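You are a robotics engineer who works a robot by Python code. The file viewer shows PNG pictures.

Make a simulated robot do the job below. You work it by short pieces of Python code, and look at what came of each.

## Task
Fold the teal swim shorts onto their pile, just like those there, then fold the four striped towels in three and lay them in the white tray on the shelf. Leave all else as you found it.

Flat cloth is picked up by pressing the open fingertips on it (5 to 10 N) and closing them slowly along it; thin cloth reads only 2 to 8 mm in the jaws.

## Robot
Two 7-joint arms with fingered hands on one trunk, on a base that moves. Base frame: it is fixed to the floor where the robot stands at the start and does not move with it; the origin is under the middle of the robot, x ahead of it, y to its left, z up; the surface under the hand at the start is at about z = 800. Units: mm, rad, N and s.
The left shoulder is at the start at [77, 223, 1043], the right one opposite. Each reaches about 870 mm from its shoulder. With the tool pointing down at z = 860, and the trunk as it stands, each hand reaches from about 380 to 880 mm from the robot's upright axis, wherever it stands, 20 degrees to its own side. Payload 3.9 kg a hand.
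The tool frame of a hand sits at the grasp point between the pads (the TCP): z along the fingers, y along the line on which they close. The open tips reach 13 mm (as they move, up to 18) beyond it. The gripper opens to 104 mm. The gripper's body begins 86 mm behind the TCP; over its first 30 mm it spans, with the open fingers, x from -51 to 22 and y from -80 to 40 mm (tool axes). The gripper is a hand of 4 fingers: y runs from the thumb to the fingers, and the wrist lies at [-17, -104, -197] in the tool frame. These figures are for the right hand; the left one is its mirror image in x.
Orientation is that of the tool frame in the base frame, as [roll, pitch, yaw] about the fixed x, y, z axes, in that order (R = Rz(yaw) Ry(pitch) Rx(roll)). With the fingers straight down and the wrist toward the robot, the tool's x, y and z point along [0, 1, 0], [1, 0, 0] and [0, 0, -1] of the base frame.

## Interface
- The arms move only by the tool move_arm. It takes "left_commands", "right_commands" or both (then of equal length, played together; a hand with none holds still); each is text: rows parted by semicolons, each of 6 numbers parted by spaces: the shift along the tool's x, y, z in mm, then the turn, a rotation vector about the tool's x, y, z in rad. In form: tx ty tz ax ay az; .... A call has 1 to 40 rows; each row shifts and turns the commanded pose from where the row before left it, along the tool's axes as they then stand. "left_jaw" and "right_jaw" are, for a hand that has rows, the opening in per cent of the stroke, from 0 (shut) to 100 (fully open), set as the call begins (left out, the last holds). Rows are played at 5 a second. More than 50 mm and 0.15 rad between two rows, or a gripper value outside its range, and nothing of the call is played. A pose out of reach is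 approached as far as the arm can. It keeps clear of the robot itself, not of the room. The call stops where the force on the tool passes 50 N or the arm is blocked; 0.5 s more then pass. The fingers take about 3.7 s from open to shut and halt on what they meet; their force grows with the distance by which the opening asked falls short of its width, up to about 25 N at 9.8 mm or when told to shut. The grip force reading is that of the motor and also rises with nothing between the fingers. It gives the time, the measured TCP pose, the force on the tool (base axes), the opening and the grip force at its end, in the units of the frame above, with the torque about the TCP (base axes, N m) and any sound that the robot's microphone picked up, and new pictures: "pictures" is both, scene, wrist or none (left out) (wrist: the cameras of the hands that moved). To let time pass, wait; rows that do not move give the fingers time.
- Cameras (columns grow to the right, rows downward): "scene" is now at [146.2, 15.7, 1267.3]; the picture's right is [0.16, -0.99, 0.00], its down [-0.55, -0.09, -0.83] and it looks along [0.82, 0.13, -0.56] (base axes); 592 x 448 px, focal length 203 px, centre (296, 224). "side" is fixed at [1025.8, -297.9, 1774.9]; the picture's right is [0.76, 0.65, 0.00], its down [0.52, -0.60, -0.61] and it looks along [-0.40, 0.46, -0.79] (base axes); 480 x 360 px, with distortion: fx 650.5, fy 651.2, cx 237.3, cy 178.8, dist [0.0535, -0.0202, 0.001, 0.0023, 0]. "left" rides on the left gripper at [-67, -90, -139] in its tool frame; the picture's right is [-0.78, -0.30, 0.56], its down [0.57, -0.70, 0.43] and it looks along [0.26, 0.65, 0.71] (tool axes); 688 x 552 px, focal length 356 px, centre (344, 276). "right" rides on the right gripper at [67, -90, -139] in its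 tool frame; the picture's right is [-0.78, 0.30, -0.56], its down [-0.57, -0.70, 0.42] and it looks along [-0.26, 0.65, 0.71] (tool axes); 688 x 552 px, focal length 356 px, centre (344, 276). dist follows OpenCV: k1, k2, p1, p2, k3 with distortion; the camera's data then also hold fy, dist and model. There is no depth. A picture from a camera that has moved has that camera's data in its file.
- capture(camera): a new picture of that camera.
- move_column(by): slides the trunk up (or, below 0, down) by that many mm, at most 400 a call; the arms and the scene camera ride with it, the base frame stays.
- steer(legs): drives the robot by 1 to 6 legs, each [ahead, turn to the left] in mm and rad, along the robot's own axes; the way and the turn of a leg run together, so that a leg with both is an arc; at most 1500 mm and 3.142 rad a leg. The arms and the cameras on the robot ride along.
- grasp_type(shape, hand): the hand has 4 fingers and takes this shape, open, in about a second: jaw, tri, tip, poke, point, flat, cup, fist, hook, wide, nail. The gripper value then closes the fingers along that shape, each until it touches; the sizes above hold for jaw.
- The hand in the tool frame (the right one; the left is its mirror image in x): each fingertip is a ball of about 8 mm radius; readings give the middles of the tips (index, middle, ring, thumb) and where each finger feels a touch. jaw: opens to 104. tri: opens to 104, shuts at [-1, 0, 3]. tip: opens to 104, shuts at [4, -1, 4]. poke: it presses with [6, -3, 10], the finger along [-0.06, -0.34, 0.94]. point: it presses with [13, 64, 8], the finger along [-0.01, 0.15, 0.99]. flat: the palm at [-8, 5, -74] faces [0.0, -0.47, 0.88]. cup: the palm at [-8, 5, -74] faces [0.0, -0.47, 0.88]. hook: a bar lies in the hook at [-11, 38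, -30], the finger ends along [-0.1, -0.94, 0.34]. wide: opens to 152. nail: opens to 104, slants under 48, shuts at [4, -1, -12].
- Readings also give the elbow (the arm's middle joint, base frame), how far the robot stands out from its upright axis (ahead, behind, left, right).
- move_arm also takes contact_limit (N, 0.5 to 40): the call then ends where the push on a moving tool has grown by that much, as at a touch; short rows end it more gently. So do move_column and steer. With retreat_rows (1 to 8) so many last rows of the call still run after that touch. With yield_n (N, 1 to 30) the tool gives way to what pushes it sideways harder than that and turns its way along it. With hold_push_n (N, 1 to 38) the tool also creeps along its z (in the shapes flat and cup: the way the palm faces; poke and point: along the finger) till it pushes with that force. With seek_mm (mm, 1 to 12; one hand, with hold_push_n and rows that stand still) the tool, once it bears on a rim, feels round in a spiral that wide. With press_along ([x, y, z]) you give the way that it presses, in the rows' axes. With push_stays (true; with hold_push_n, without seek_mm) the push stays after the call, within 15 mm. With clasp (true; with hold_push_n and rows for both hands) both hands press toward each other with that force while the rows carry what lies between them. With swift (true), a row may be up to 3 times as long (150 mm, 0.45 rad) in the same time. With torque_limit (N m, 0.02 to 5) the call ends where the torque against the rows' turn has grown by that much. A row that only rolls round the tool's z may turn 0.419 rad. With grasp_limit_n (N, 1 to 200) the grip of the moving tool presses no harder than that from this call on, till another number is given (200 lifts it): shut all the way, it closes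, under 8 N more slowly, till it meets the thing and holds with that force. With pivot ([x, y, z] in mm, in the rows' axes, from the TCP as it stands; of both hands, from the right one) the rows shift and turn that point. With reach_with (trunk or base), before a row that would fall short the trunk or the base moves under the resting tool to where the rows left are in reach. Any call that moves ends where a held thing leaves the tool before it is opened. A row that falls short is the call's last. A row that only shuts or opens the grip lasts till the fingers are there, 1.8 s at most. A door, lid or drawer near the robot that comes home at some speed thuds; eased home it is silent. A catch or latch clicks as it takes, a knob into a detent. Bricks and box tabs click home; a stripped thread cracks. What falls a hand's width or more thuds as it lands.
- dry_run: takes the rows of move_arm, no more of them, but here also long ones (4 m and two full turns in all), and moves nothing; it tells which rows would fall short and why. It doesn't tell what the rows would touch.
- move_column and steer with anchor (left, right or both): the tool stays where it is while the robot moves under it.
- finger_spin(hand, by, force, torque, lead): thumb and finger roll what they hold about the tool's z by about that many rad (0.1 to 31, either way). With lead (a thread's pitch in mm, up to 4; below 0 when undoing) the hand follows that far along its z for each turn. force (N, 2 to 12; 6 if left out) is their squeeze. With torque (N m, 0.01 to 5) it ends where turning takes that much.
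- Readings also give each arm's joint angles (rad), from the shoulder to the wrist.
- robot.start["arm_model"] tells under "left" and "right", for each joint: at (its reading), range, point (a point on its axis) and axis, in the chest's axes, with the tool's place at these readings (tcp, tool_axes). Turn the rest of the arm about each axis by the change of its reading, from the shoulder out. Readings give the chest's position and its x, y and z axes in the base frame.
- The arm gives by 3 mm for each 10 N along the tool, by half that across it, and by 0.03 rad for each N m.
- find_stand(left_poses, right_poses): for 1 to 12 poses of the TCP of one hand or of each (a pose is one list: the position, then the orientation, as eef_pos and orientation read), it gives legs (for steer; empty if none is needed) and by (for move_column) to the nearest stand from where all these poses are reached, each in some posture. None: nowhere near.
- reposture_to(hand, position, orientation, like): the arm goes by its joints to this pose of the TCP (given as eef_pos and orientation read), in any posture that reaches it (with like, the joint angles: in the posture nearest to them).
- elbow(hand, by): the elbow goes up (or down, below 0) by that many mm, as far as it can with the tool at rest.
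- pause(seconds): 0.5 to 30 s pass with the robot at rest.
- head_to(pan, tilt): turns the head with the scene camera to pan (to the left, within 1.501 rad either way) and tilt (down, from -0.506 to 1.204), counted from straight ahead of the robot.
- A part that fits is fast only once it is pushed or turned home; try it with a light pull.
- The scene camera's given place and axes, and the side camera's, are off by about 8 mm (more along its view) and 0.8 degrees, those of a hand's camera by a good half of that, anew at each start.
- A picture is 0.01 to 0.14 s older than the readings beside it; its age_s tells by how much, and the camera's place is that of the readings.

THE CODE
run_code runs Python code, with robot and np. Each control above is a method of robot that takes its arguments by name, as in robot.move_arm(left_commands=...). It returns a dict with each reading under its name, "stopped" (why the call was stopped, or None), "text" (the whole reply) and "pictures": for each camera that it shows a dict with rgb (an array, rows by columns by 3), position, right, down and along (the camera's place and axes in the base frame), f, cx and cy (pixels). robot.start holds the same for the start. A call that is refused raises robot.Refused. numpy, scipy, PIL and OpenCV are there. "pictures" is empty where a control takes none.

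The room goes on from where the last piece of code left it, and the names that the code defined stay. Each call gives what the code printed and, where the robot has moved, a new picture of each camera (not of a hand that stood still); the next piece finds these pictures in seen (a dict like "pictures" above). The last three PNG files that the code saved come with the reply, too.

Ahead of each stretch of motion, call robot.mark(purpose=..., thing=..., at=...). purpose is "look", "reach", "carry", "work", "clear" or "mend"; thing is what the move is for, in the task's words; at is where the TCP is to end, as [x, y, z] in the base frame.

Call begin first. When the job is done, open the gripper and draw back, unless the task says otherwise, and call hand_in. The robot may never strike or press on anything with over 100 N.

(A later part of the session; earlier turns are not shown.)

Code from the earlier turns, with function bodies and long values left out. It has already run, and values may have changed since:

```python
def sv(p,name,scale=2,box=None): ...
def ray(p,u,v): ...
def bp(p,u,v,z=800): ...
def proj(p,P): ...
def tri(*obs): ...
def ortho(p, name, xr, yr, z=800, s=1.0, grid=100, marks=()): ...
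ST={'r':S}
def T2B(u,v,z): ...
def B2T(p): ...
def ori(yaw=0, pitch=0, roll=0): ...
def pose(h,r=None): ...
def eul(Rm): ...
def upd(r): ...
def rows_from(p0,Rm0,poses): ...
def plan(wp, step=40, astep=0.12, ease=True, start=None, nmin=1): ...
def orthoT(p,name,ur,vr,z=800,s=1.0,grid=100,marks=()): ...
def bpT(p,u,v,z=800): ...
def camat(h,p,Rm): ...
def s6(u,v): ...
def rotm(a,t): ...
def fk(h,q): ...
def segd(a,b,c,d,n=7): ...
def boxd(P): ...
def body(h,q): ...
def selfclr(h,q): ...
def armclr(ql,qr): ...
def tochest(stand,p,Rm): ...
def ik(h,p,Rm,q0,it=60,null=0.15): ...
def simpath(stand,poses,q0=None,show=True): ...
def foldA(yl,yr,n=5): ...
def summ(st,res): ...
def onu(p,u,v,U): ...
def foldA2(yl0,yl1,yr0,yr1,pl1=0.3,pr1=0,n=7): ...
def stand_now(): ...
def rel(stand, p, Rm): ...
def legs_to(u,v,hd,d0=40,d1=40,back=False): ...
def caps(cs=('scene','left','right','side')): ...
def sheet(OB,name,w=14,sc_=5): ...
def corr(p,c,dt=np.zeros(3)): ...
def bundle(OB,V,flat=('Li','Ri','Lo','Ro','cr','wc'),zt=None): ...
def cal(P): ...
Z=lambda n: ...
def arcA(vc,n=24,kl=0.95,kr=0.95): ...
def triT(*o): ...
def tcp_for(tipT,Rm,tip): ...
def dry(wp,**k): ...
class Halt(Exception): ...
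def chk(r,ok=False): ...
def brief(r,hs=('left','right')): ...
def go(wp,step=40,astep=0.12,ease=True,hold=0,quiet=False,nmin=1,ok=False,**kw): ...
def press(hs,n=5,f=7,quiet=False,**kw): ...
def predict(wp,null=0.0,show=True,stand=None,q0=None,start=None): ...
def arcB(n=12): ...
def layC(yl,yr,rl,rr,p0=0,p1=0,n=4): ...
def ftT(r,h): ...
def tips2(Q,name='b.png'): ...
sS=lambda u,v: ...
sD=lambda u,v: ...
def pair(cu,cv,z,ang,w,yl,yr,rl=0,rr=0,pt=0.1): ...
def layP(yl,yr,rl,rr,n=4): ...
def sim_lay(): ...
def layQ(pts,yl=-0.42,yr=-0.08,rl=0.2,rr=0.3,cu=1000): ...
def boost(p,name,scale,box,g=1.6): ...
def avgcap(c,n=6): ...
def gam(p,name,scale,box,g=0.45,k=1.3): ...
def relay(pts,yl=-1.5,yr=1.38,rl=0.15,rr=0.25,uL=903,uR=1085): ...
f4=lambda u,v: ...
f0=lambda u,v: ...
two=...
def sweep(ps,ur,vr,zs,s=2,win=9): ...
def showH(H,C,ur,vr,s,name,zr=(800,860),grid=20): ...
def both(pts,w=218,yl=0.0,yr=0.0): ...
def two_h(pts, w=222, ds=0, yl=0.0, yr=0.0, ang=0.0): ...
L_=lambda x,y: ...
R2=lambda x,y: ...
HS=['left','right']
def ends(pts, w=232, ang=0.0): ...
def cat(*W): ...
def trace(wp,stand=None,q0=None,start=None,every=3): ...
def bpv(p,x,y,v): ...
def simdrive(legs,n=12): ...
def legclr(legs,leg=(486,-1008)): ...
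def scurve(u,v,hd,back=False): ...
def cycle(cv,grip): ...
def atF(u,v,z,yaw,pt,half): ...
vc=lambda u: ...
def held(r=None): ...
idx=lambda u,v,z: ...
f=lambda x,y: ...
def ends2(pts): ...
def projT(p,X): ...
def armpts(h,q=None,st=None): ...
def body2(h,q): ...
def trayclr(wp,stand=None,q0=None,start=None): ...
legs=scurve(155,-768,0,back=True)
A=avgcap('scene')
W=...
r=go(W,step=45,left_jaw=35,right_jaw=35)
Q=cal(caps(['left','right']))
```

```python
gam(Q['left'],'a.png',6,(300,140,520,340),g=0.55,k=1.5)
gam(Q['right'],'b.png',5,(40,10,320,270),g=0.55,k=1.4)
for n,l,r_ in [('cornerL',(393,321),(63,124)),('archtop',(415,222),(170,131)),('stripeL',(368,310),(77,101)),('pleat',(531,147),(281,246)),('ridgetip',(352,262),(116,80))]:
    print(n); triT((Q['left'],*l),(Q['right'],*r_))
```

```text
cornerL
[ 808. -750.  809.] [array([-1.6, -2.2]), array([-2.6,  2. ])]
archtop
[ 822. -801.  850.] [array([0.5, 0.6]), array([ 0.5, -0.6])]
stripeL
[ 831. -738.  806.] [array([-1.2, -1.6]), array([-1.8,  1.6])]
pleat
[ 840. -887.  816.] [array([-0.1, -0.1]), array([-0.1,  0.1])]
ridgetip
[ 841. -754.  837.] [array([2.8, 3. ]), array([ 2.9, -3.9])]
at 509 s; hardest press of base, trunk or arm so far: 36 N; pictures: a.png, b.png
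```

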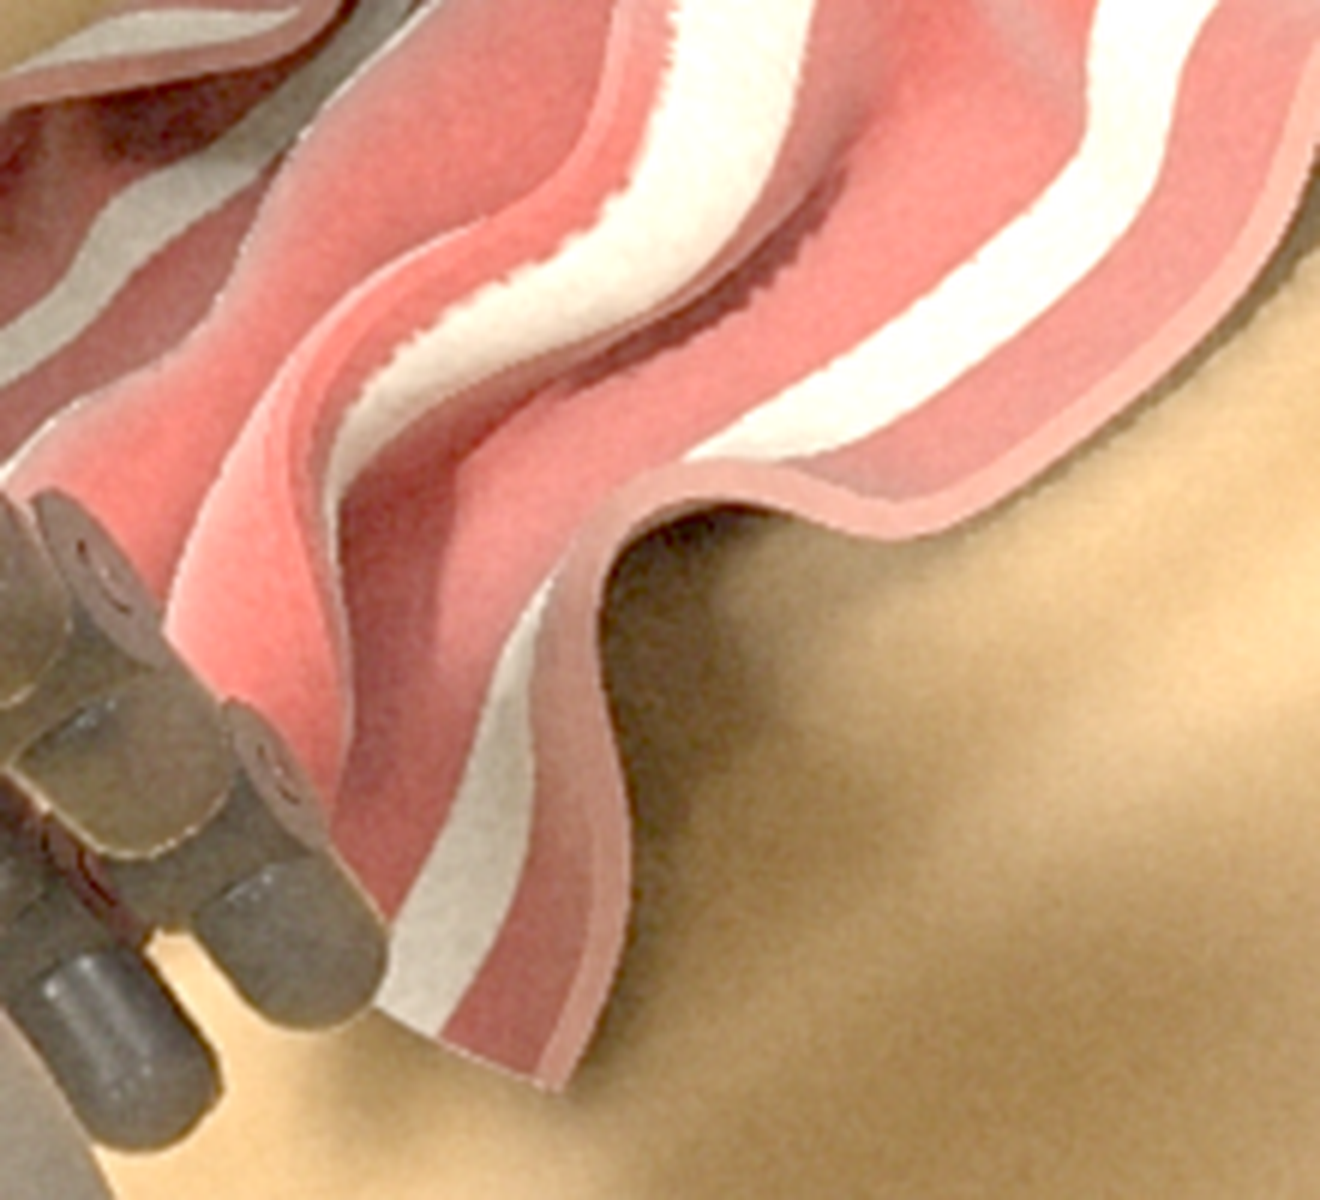

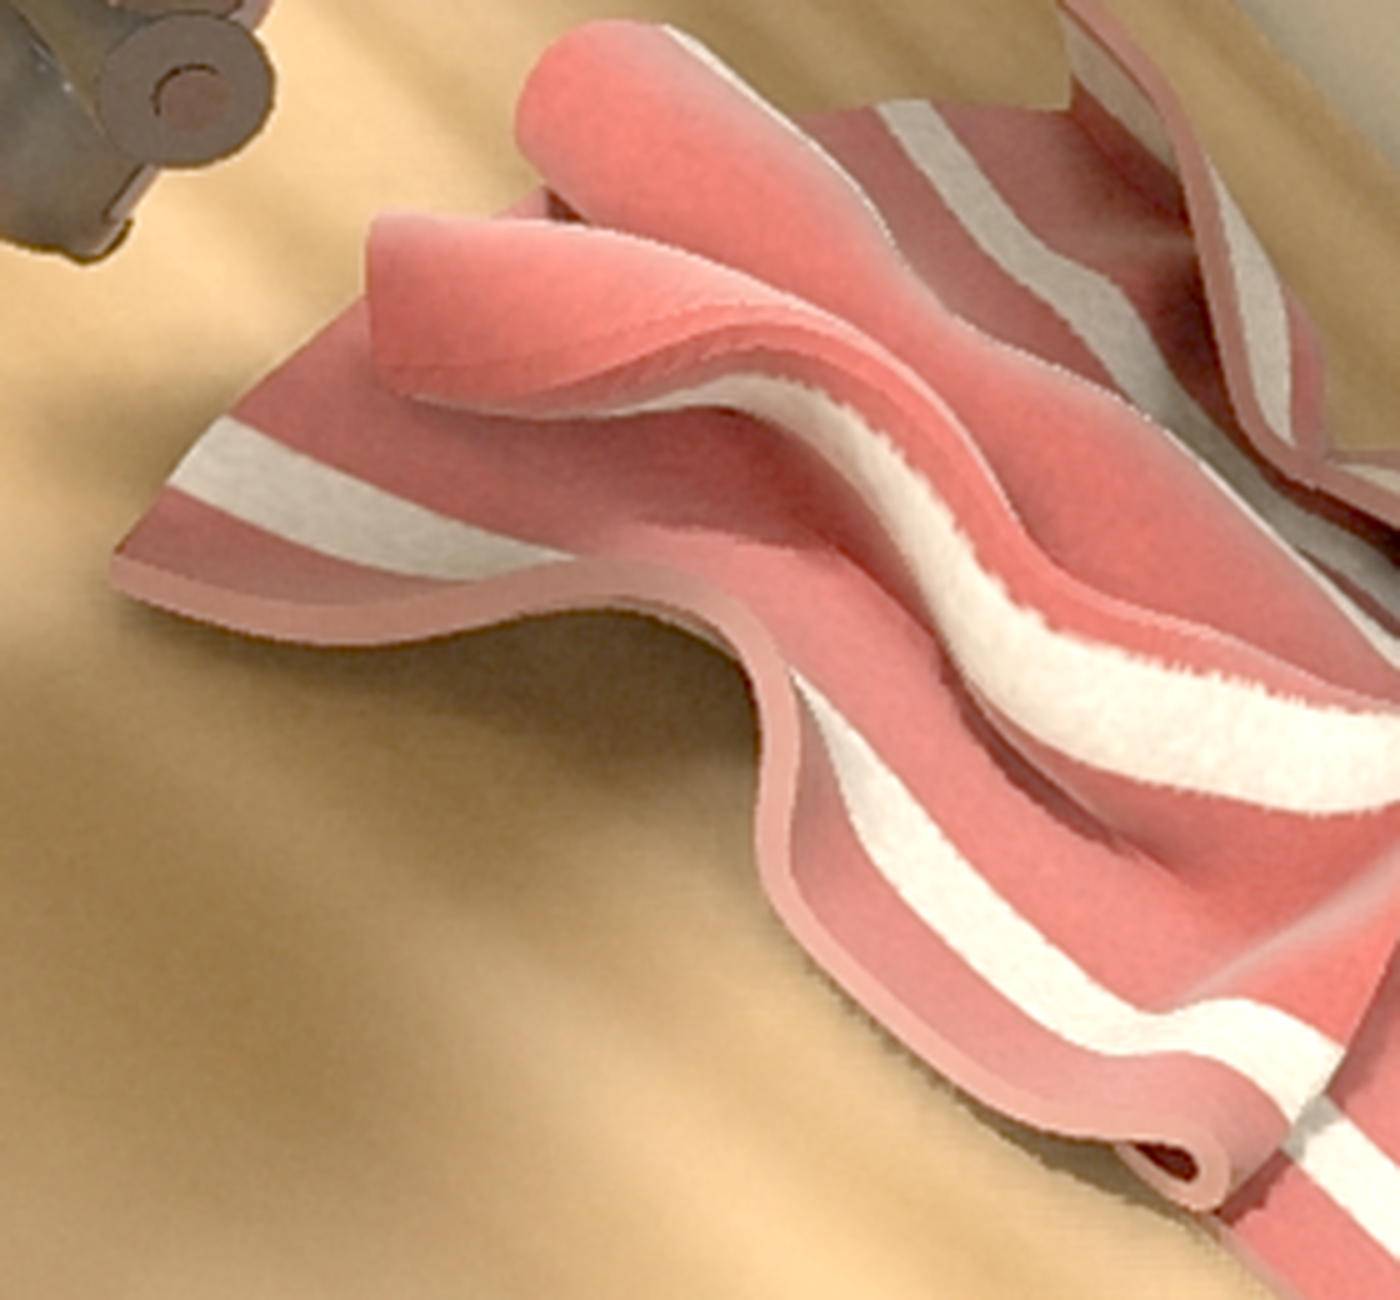

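```python
L=[atF(815,-752,850,-0.1,-0.04,26.5),atF(826,-757,830,-0.1,-0.08,26.5),atF(828,-758,820,-0.1,-0.08,26.5)]
R_=[atF(845,-920,835,0.06,0.05,27),atF(864,-916,820,0.04,0.05,27),atF(888,-916,819,0.04,0.05,27)]
W={'left':L,'right':R_}; predict(W); print(trayclr(W)); assert dry(W)
r=go(W,step=16)
Q=cal(caps(['left','right'])); tips2(Q,'b.png'); two(Q,(780,920),(-980,-700),804,'a.png',s=2.8,grid=10)
for h in HS:
    p,Rm=pose(h); print(h,[B2T(p+Rm@np.array(t)).round() .tolist() for t in ST['r'][h+'_fingertips']])
```

```text
{'err': 0.0, 'elbz': 1136.56, 'self': 82.37, 'arms': 17.2, 'lim': 0.69, 'q4': 1.49, 'shelf': 58.81, 'wall': 279.14} {'left': ([0.81, 0.28, -1.22, 1.03, 0.39, -0.87, 1.11], [460.0, -520.0, 1142.0]), 'right': ([0.92, 0.54, -1.53, 0.97, 0.44, -0.52, 1.36], [475.0, -1076.0, 1184.0])}
{'left': [282.0, 128.0, 49.0, 75.0, 141.0, 128.0], 'right': [278.0, 127.0, 50.0, 75.0, 147.0, 137.0]}
4 rows: every row is in reach
t=510.9 stopped=None
 left T[ 802.1 -756.   826.7] y[ 0.99 -0.11 -0.08] z[-0.08  0.   -1.  ] F[0.7, 0.0, 0.0] open 36.0 gf 0.1
    q[0.8, 0.28, -1.21, 1.03, 0.39, -0.86, 1.09] elbow[ 457. -521. 1141.]
 right T[ 861.  -916.   822.5] y[1.   0.04 0.05] z[ 0.05  0.   -1.  ] F[-0.2, 0.0, 0.1] open 37.4 gf 0.1
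    q[0.93, 0.54, -1.53, 0.96, 0.45, -0.52, 1.35] elbow[  476. -1076.  1184.]
 base T[ 159. -766.] hd -0.002 chest z 1329
left [[827.0, -768.0, 821.0], [828.0, -748.0, 821.0], [831.0, -727.0, 825.0], [775.0, -753.0, 825.0]]
right [[887.0, -905.0, 819.0], [888.0, -925.0, 820.0], [889.0, -946.0, 823.0], [833.0, -917.0, 819.0]]
at 511 s; hardest press of base, trunk or arm so far: 36 N; pictures: scene, right, left, side, b.png, a.png
```

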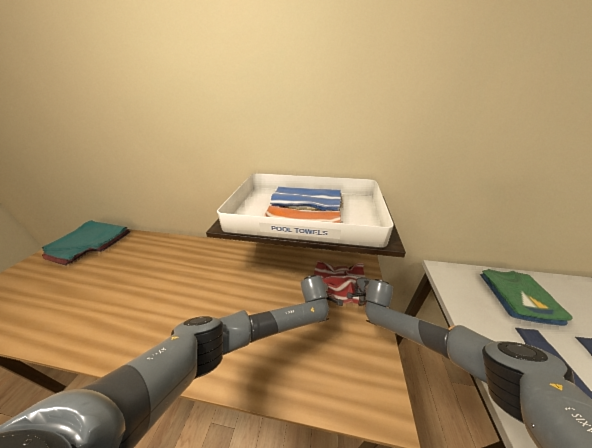

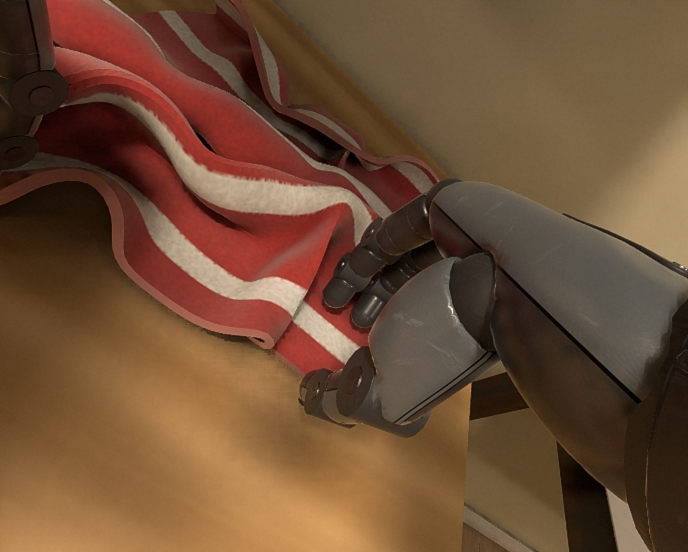

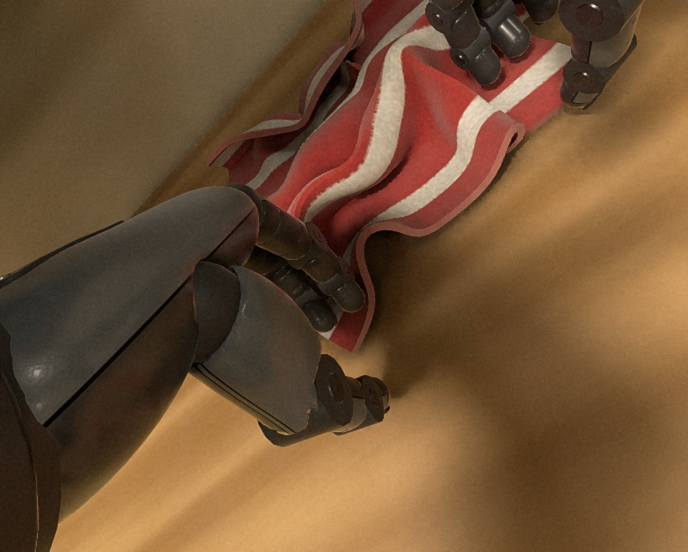

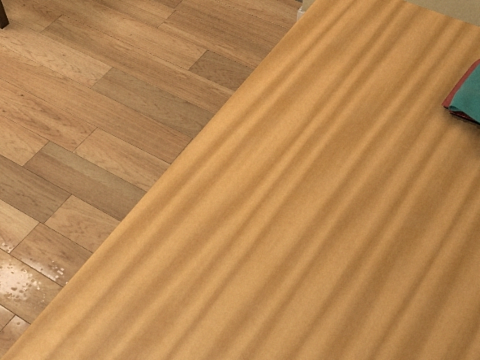

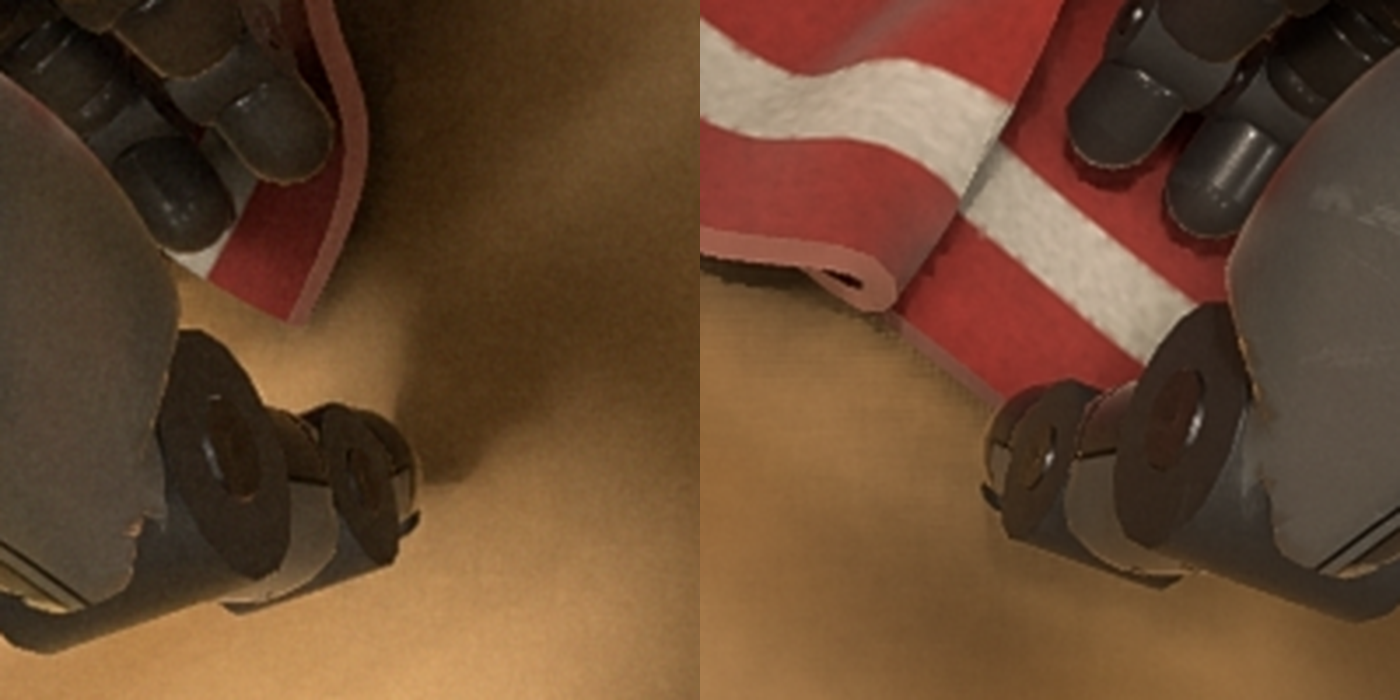

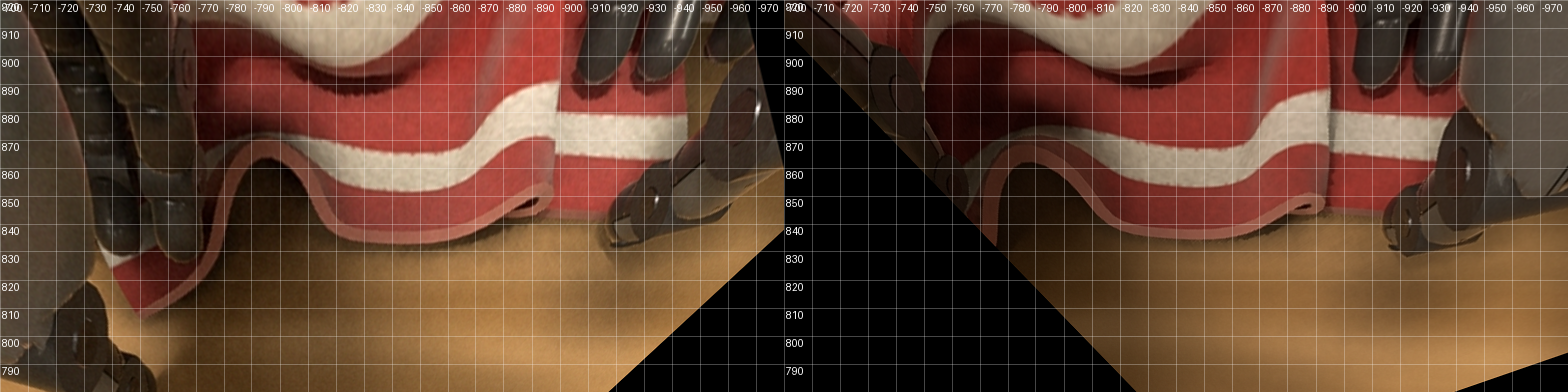

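```python
r=press(HS,6,7)
r=press(HS,8,7,right_jaw=0); print(held())
Q=cal(caps(['left','right'])); tips2(Q,'b.png')
for h in HS:
    p,Rm=pose(h); print(h,[B2T(p+Rm@np.array(t)).round() .tolist() for t in ST['r'][h+'_fingertips']])
```

```text
t=512.6 stopped=None
 left T[ 801.2 -756.   818.1] y[ 0.99 -0.1  -0.07] z[-0.07  0.   -1.  ] F[1.5, 1.1, 6.4] open 36.4 gf 0.1
    q[0.8, 0.26, -1.22, 0.99, 0.37, -0.82, 1.1] elbow[ 455. -527. 1138.]
 right T[ 861.8 -915.8  816.2] y[1.   0.04 0.05] z[ 0.05  0.   -1.  ] F[-0.7, -0.4, 7.0] open 35.6 gf 0.0
    q[0.92, 0.5, -1.53, 0.91, 0.46, -0.49, 1.34] elbow[  475. -1068.  1179.]
 base T[ 159. -766.] hd -0.002 chest z 1329
   left_mean force : [1.27, 0.57, 3.19]
   right_mean force : [-0.5, -0.23, 4.03]
   right_touch : [None, None, None, [4.6, -30.0, 13.4]]
t=515.9 stopped=None
 left T[ 801.2 -756.   818.3] y[ 0.99 -0.1  -0.07] z[-0.07  0.   -1.  ] F[0.3, 0.3, 6.6] open 36.5 gf 0.0
    q[0.8, 0.26, -1.22, 0.99, 0.37, -0.83, 1.1] elbow[ 455. -527. 1138.]
 right T[ 862.1 -915.5  816.7] y[1.   0.04 0.05] z[ 0.05  0.   -1.  ] F[0.7, 0.5, 7.0] open 0.0 gf 25.2
    q[0.92, 0.5, -1.53, 0.91, 0.45, -0.49, 1.34] elbow[  475. -1068.  1179.]
 base T[ 159. -766.] hd -0.002 chest z 1329
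   left_mean force : [0.35, 0.73, 7.13]
   right_mean force : [0.63, 0.87, 7.16]
{'left': 53.1, 'right': 17.0}
left [[826.0, -768.0, 813.0], [827.0, -748.0, 812.0], [830.0, -727.0, 817.0], [774.0, -753.0, 817.0]]
right [[865.0, -908.0, 813.0], [869.0, -927.0, 813.0], [864.0, -945.0, 815.0], [850.0, -917.0, 812.0]]
at 516 s; hardest press of base, trunk or arm so far: 36 N; pictures: scene, right, left, side, b.png
```

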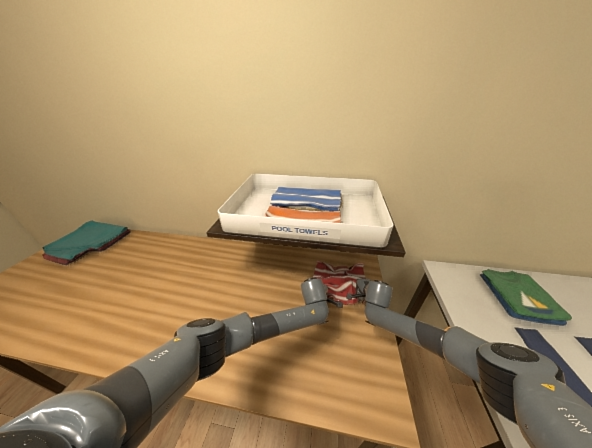

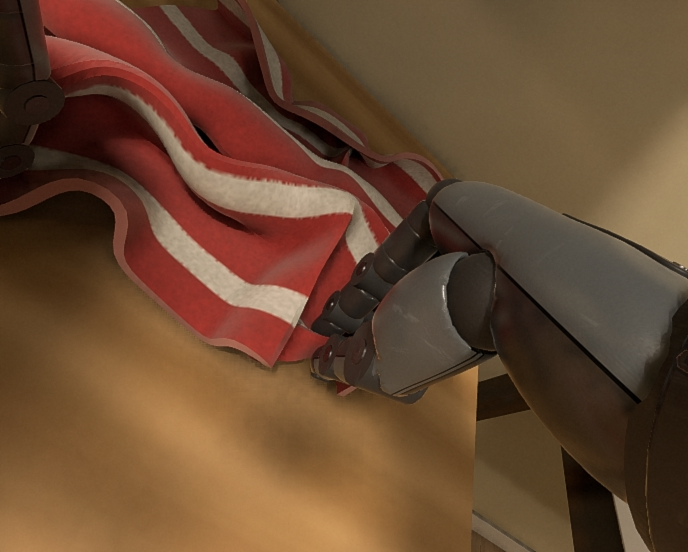

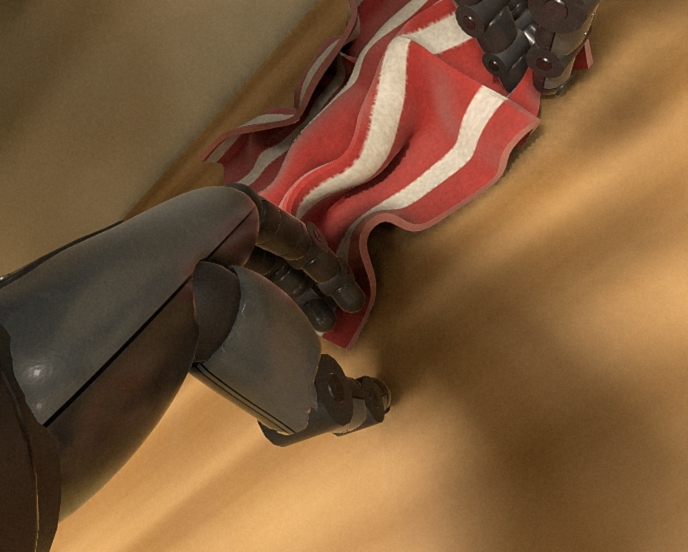

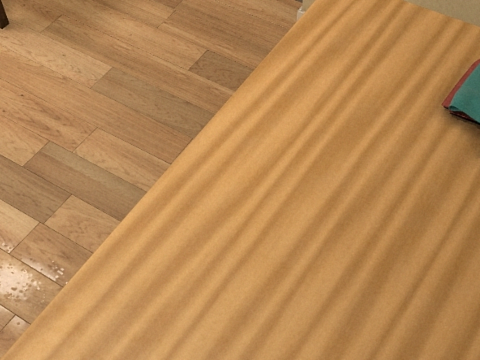

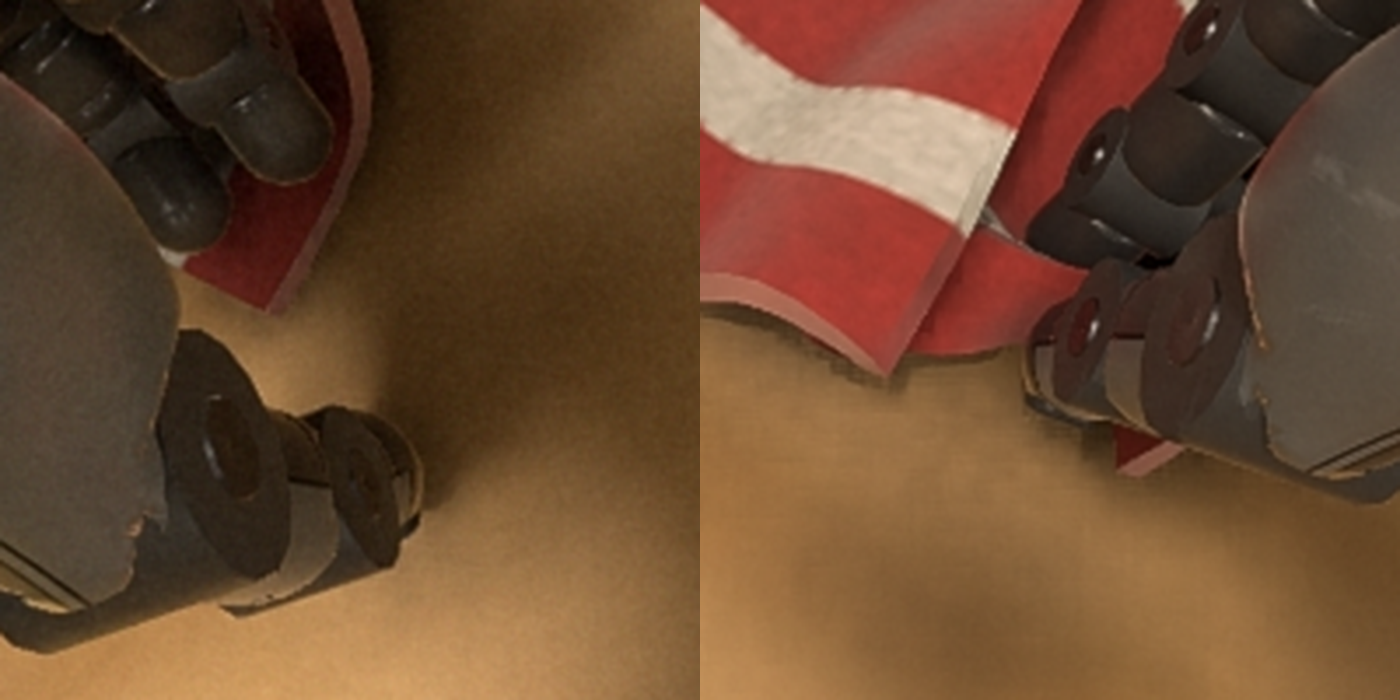

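```python
robot.mark(purpose='work',thing='red striped towel',at=T2B(668,-915,817).round().tolist())
W={'left':[(T2B(775,-715,818.3),ori(-0.12,-0.07)),(T2B(725,-695,818.3),ori(-0.12,-0.07)),(T2B(640,-691,818.3),ori(-0.12,-0.07))],
   'right':[(T2B(822,-917,816.7),ori(0.04,0.05)),(T2B(760,-916,816.7),ori(0.04,0.05)),(T2B(670,-915,816.7),ori(0.04,0.05))]}
predict(W); assert dry(W)
r=go(W,step=16,hold_push_n=6); print(held())
Q=cal(caps(['scene','left','right'])); two(Q,(620,900),(-980,-640),804,'a.png',s=2.2,grid=20); tips2(Q,'b.png')
```

```text
{'err': 0.0, 'elbz': 1114.83, 'self': 89.51, 'arms': 37.72, 'lim': 0.74, 'q4': 1.75, 'shelf': 69.78, 'wall': 292.02} {'left': ([0.41, 0.68, -1.22, 1.75, 0.05, -1.03, 1.28], [358.0, -391.0, 1115.0]), 'right': ([0.59, 0.91, -1.47, 1.73, -0.07, -0.86, 1.68], [383.0, -1186.0, 1175.0])}
7 rows: every row is in reach
t=519.3 stopped=None
 left T[ 641.3 -690.3  818.8] y[ 0.99 -0.12 -0.08] z[-0.08  0.01 -1.  ] F[1.8, 0.7, 4.7] open 36.1 gf 0.1
    q[0.38, 0.66, -1.18, 1.74, 0.06, -1.04, 1.23] elbow[ 351. -396. 1109.]
 right T[ 671.8 -914.4  816.7] y[1.   0.04 0.06] z[ 0.06  0.   -1.  ] F[2.7, 0.6, 8.5] open 0.0 gf 25.0
    q[0.53, 0.89, -1.4, 1.72, -0.08, -0.86, 1.62] elbow[  373. -1184.  1163.]
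 base T[ 159. -766.] hd -0.002 chest z 1329
{'left': 52.2, 'right': 17.0}
at 519 s; hardest press of base, trunk or arm so far: 36 N; pictures: scene, right, left, side, a.png, b.png
```

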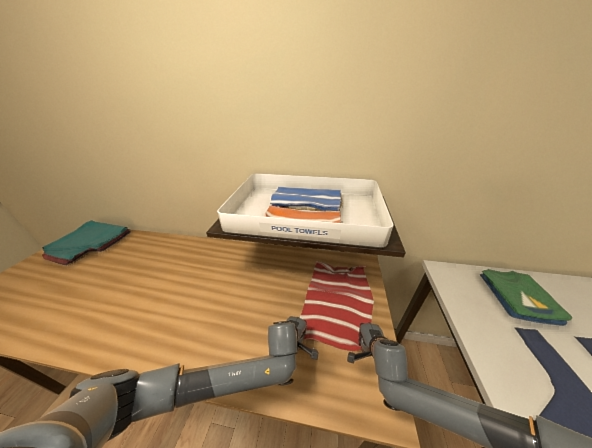

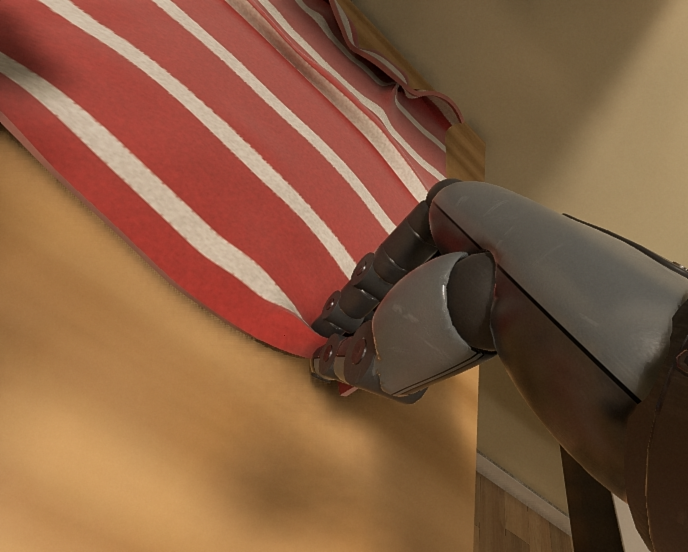

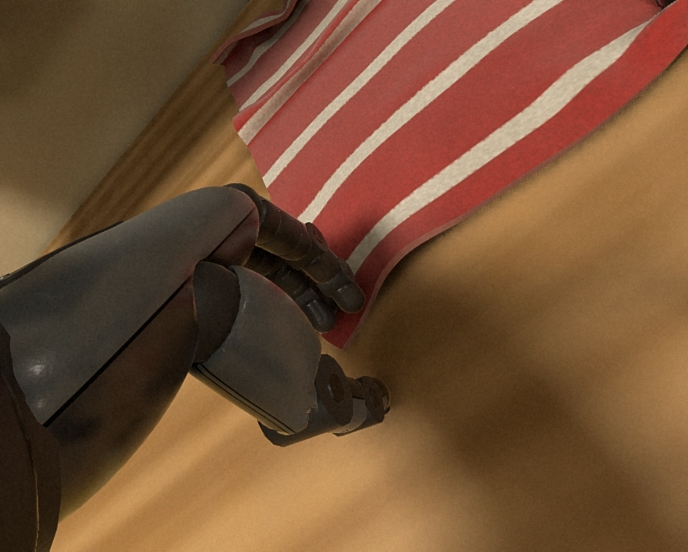

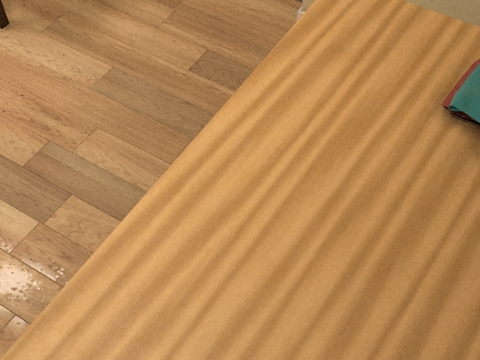

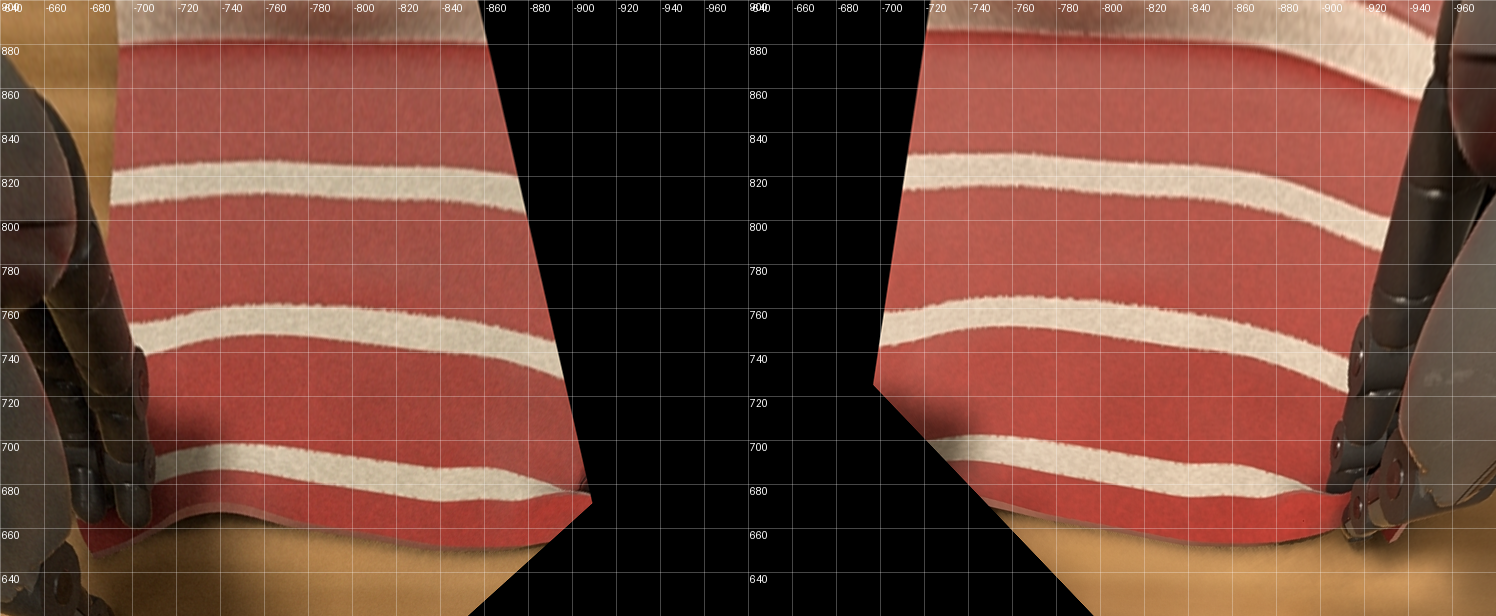

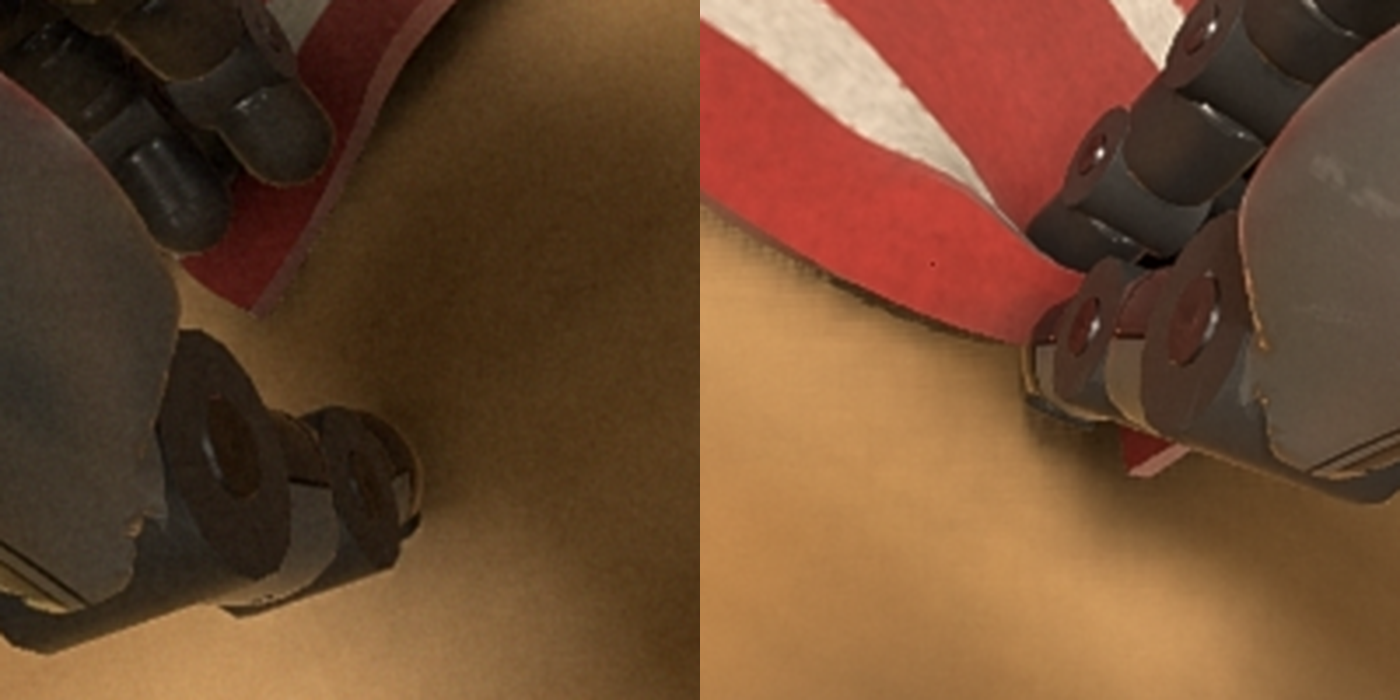

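```python
robot.mark(purpose='reach',thing='red striped towel',at=T2B(675,-703,817).round().tolist())
W={'left':[(T2B(643,-691,834),ori(-0.1,-0.06)),(T2B(660,-697,836),ori(-0.04,0.0)),(T2B(672,-702,831),ori(0.0,0.05))]}
r=go(W,step=14)
Q=cal(caps(['left'])); two(Q,(620,760),(-800,-640),804,'a.png',s=5,grid=10,cs=('left',))
```

```text
t=520.8 stopped=None
 left T[ 669.6 -702.5  828.6] y[ 1.   -0.01  0.05] z[ 0.05 -0.   -1.  ] F[0.8, 0.3, 0.0] open 37.0 gf 0.1
    q[0.37, 0.58, -1.15, 1.66, -0.12, -1.06, 1.37] elbow[ 349. -417. 1096.]
 base T[ 159. -766.] hd -0.002 chest z 1329
at 521 s; hardest press of base, trunk or arm so far: 36 N; pictures: scene, left, side, a.png
```

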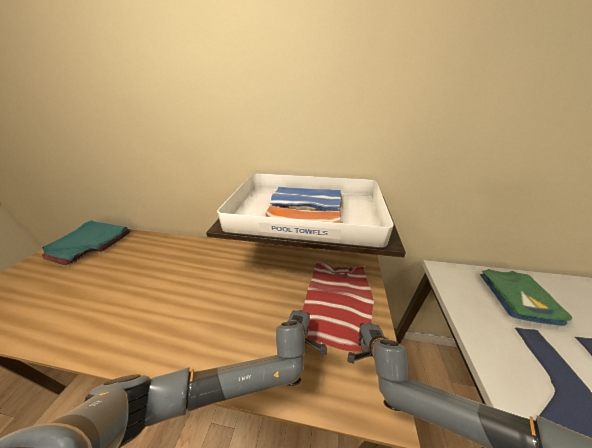

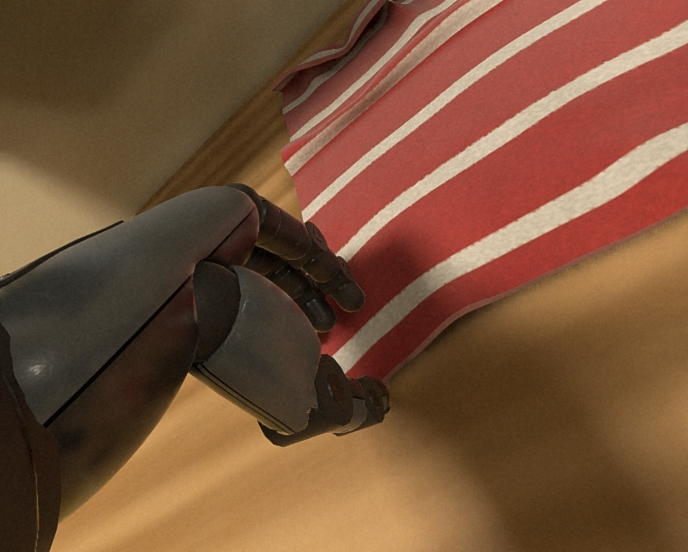

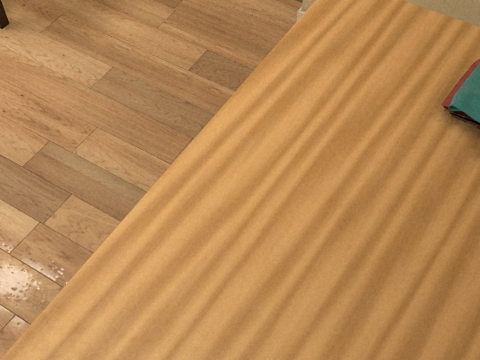

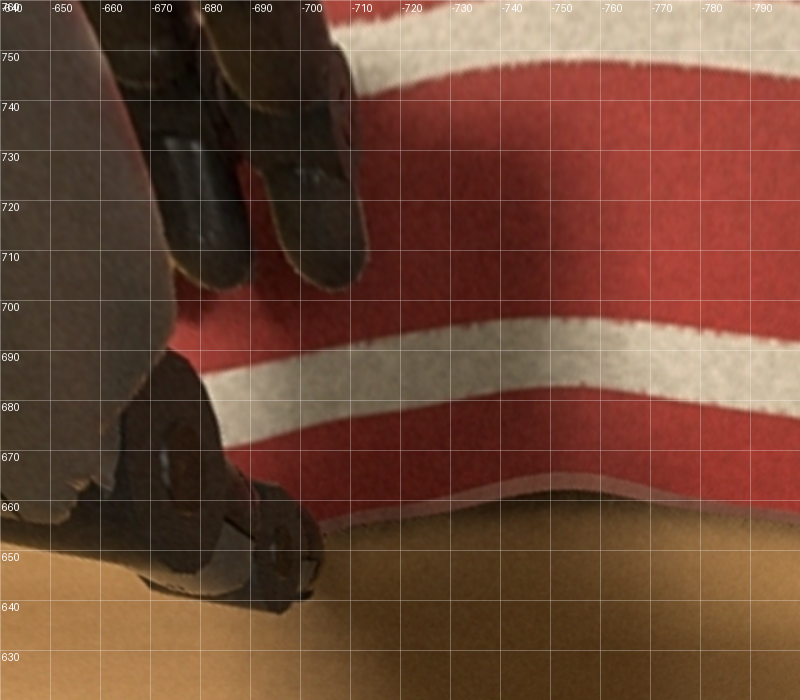

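```python
r=go({'left':[(T2B(669,-701,823),ori(0.03,0.05))]},quiet=True)
r=press(['left'],5,7,quiet=True)
r=press(['left'],8,7,left_jaw=0); print(held())
Q=cal(caps(['left','right'])); tips2(Q,'b.png')
```

```text
t=526.4 stopped=None
 left T[ 671.1 -701.4  816.8] y[1.   0.03 0.06] z[ 0.06 -0.   -1.  ] F[2.0, -0.2, 6.7] open 0.0 gf 25.4
    q[0.35, 0.55, -1.14, 1.61, -0.17, -1.05, 1.42] elbow[ 345. -425. 1090.]
 base T[ 159. -766.] hd -0.002 chest z 1329
   left_mean force : [1.81, 0.0, 6.75]
   right_mean force : [1.98, 0.46, 8.54]
{'left': 16.2, 'right': 17.0}
at 526 s; hardest press of base, trunk or arm so far: 36 N; pictures: scene, left, side, b.png
```

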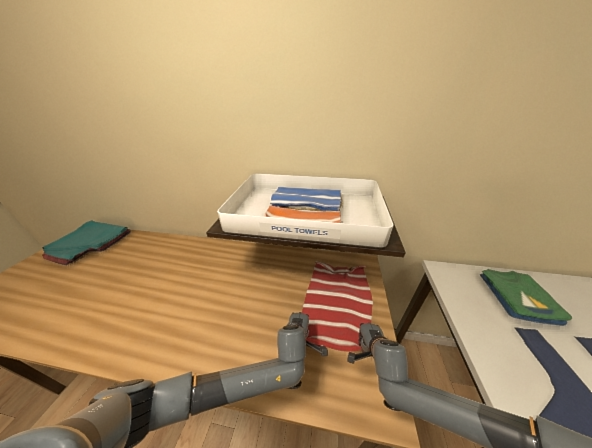

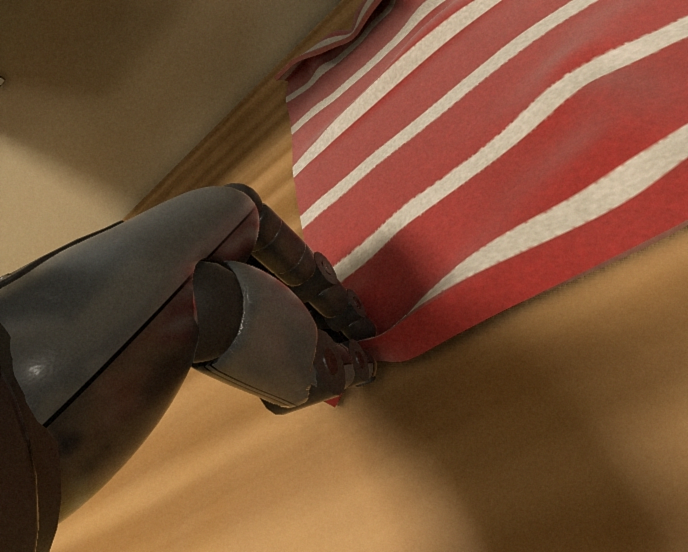

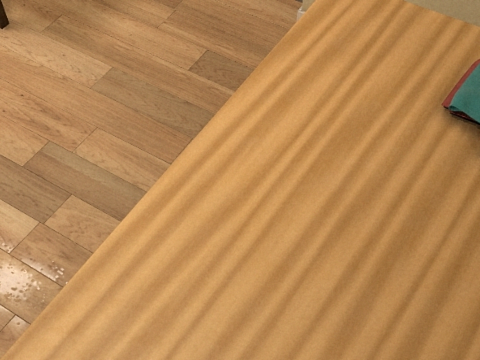

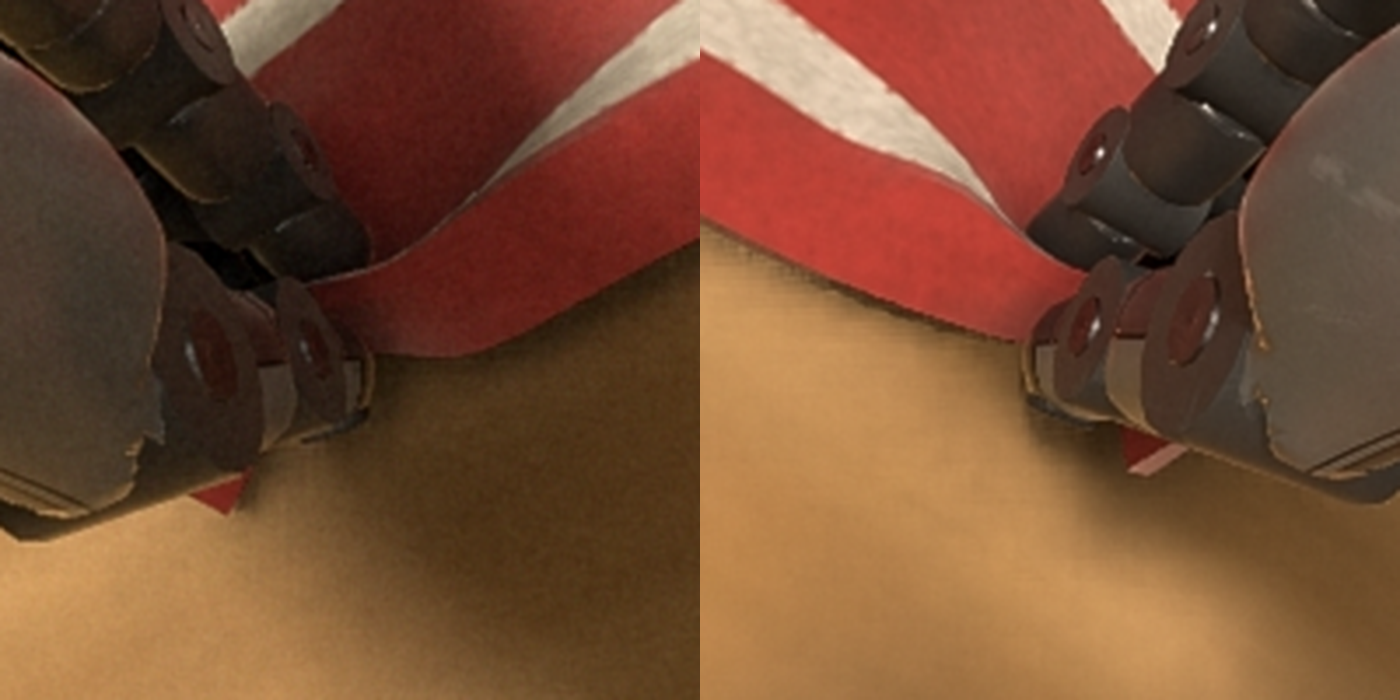

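```python
robot.mark(purpose='work',thing='red striped towel',at=T2B(778,-668,1272).round().tolist())
W=two_h([(672,-808,850,0.06,0),(686,-803,950,0.08,0),(717,-790,1100,0.11,0),(745,-780,1208,0.15,0),(778,-776,1275,0.18,0)],w=215,yl=-0.03,yr=0.03)
predict(W); print(trayclr(W)); assert dry(W)
r=go(W,step=36); print(held())
A=avgcap('scene'); gam(A,'a.png',5,(230,150,420,340),g=0.7,k=1.1)
Q=cal(caps(['left','right']))
```

```text
{'err': 0.0, 'elbz': 1095.99, 'self': 124.85, 'arms': 47.96, 'lim': 0.31, 'q4': 2.26, 'shelf': 29.39, 'wall': 362.0} {'left': ([0.98, 0.72, -0.59, 2.01, 0.61, -1.7, 0.96], [485.0, -409.0, 1245.0]), 'right': ([1.25, 1.13, -0.95, 2.08, 0.91, -1.4, 1.19], [456.0, -1188.0, 1353.0])}
{'left': [264.0, 210.0, 163.0, 64.0, 29.0, 175.0], 'right': [385.0, 212.0, 162.0, 64.0, 29.0, 175.0]}
13 rows: every row is in reach
t=530.0 stopped=None
 left T[ 780.9 -669.2 1269.7] y[ 0.98 -0.03  0.17] z[ 0.17 -0.   -0.98] F[0.4, -0.1, -0.5] open 0.0 gf 24.4
    q[0.98, 0.72, -0.6, 1.99, 0.6, -1.69, 0.95] elbow[ 484. -412. 1244.]
 right T[ 779.7 -883.9 1270.2] y[0.98 0.03 0.17] z[ 0.17  0.01 -0.99] F[-0.4, 0.6, -0.2] open 0.0 gf 24.9
    q[1.25, 1.12, -0.96, 2.06, 0.91, -1.39, 1.18] elbow[  456. -1187.  1351.]
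 base T[ 159. -766.] hd -0.002 chest z 1329
{'left': 15.4, 'right': 15.8}
at 531 s; hardest press of base, trunk or arm so far: 36 N; pictures: scene, right, left, side, a.png
```

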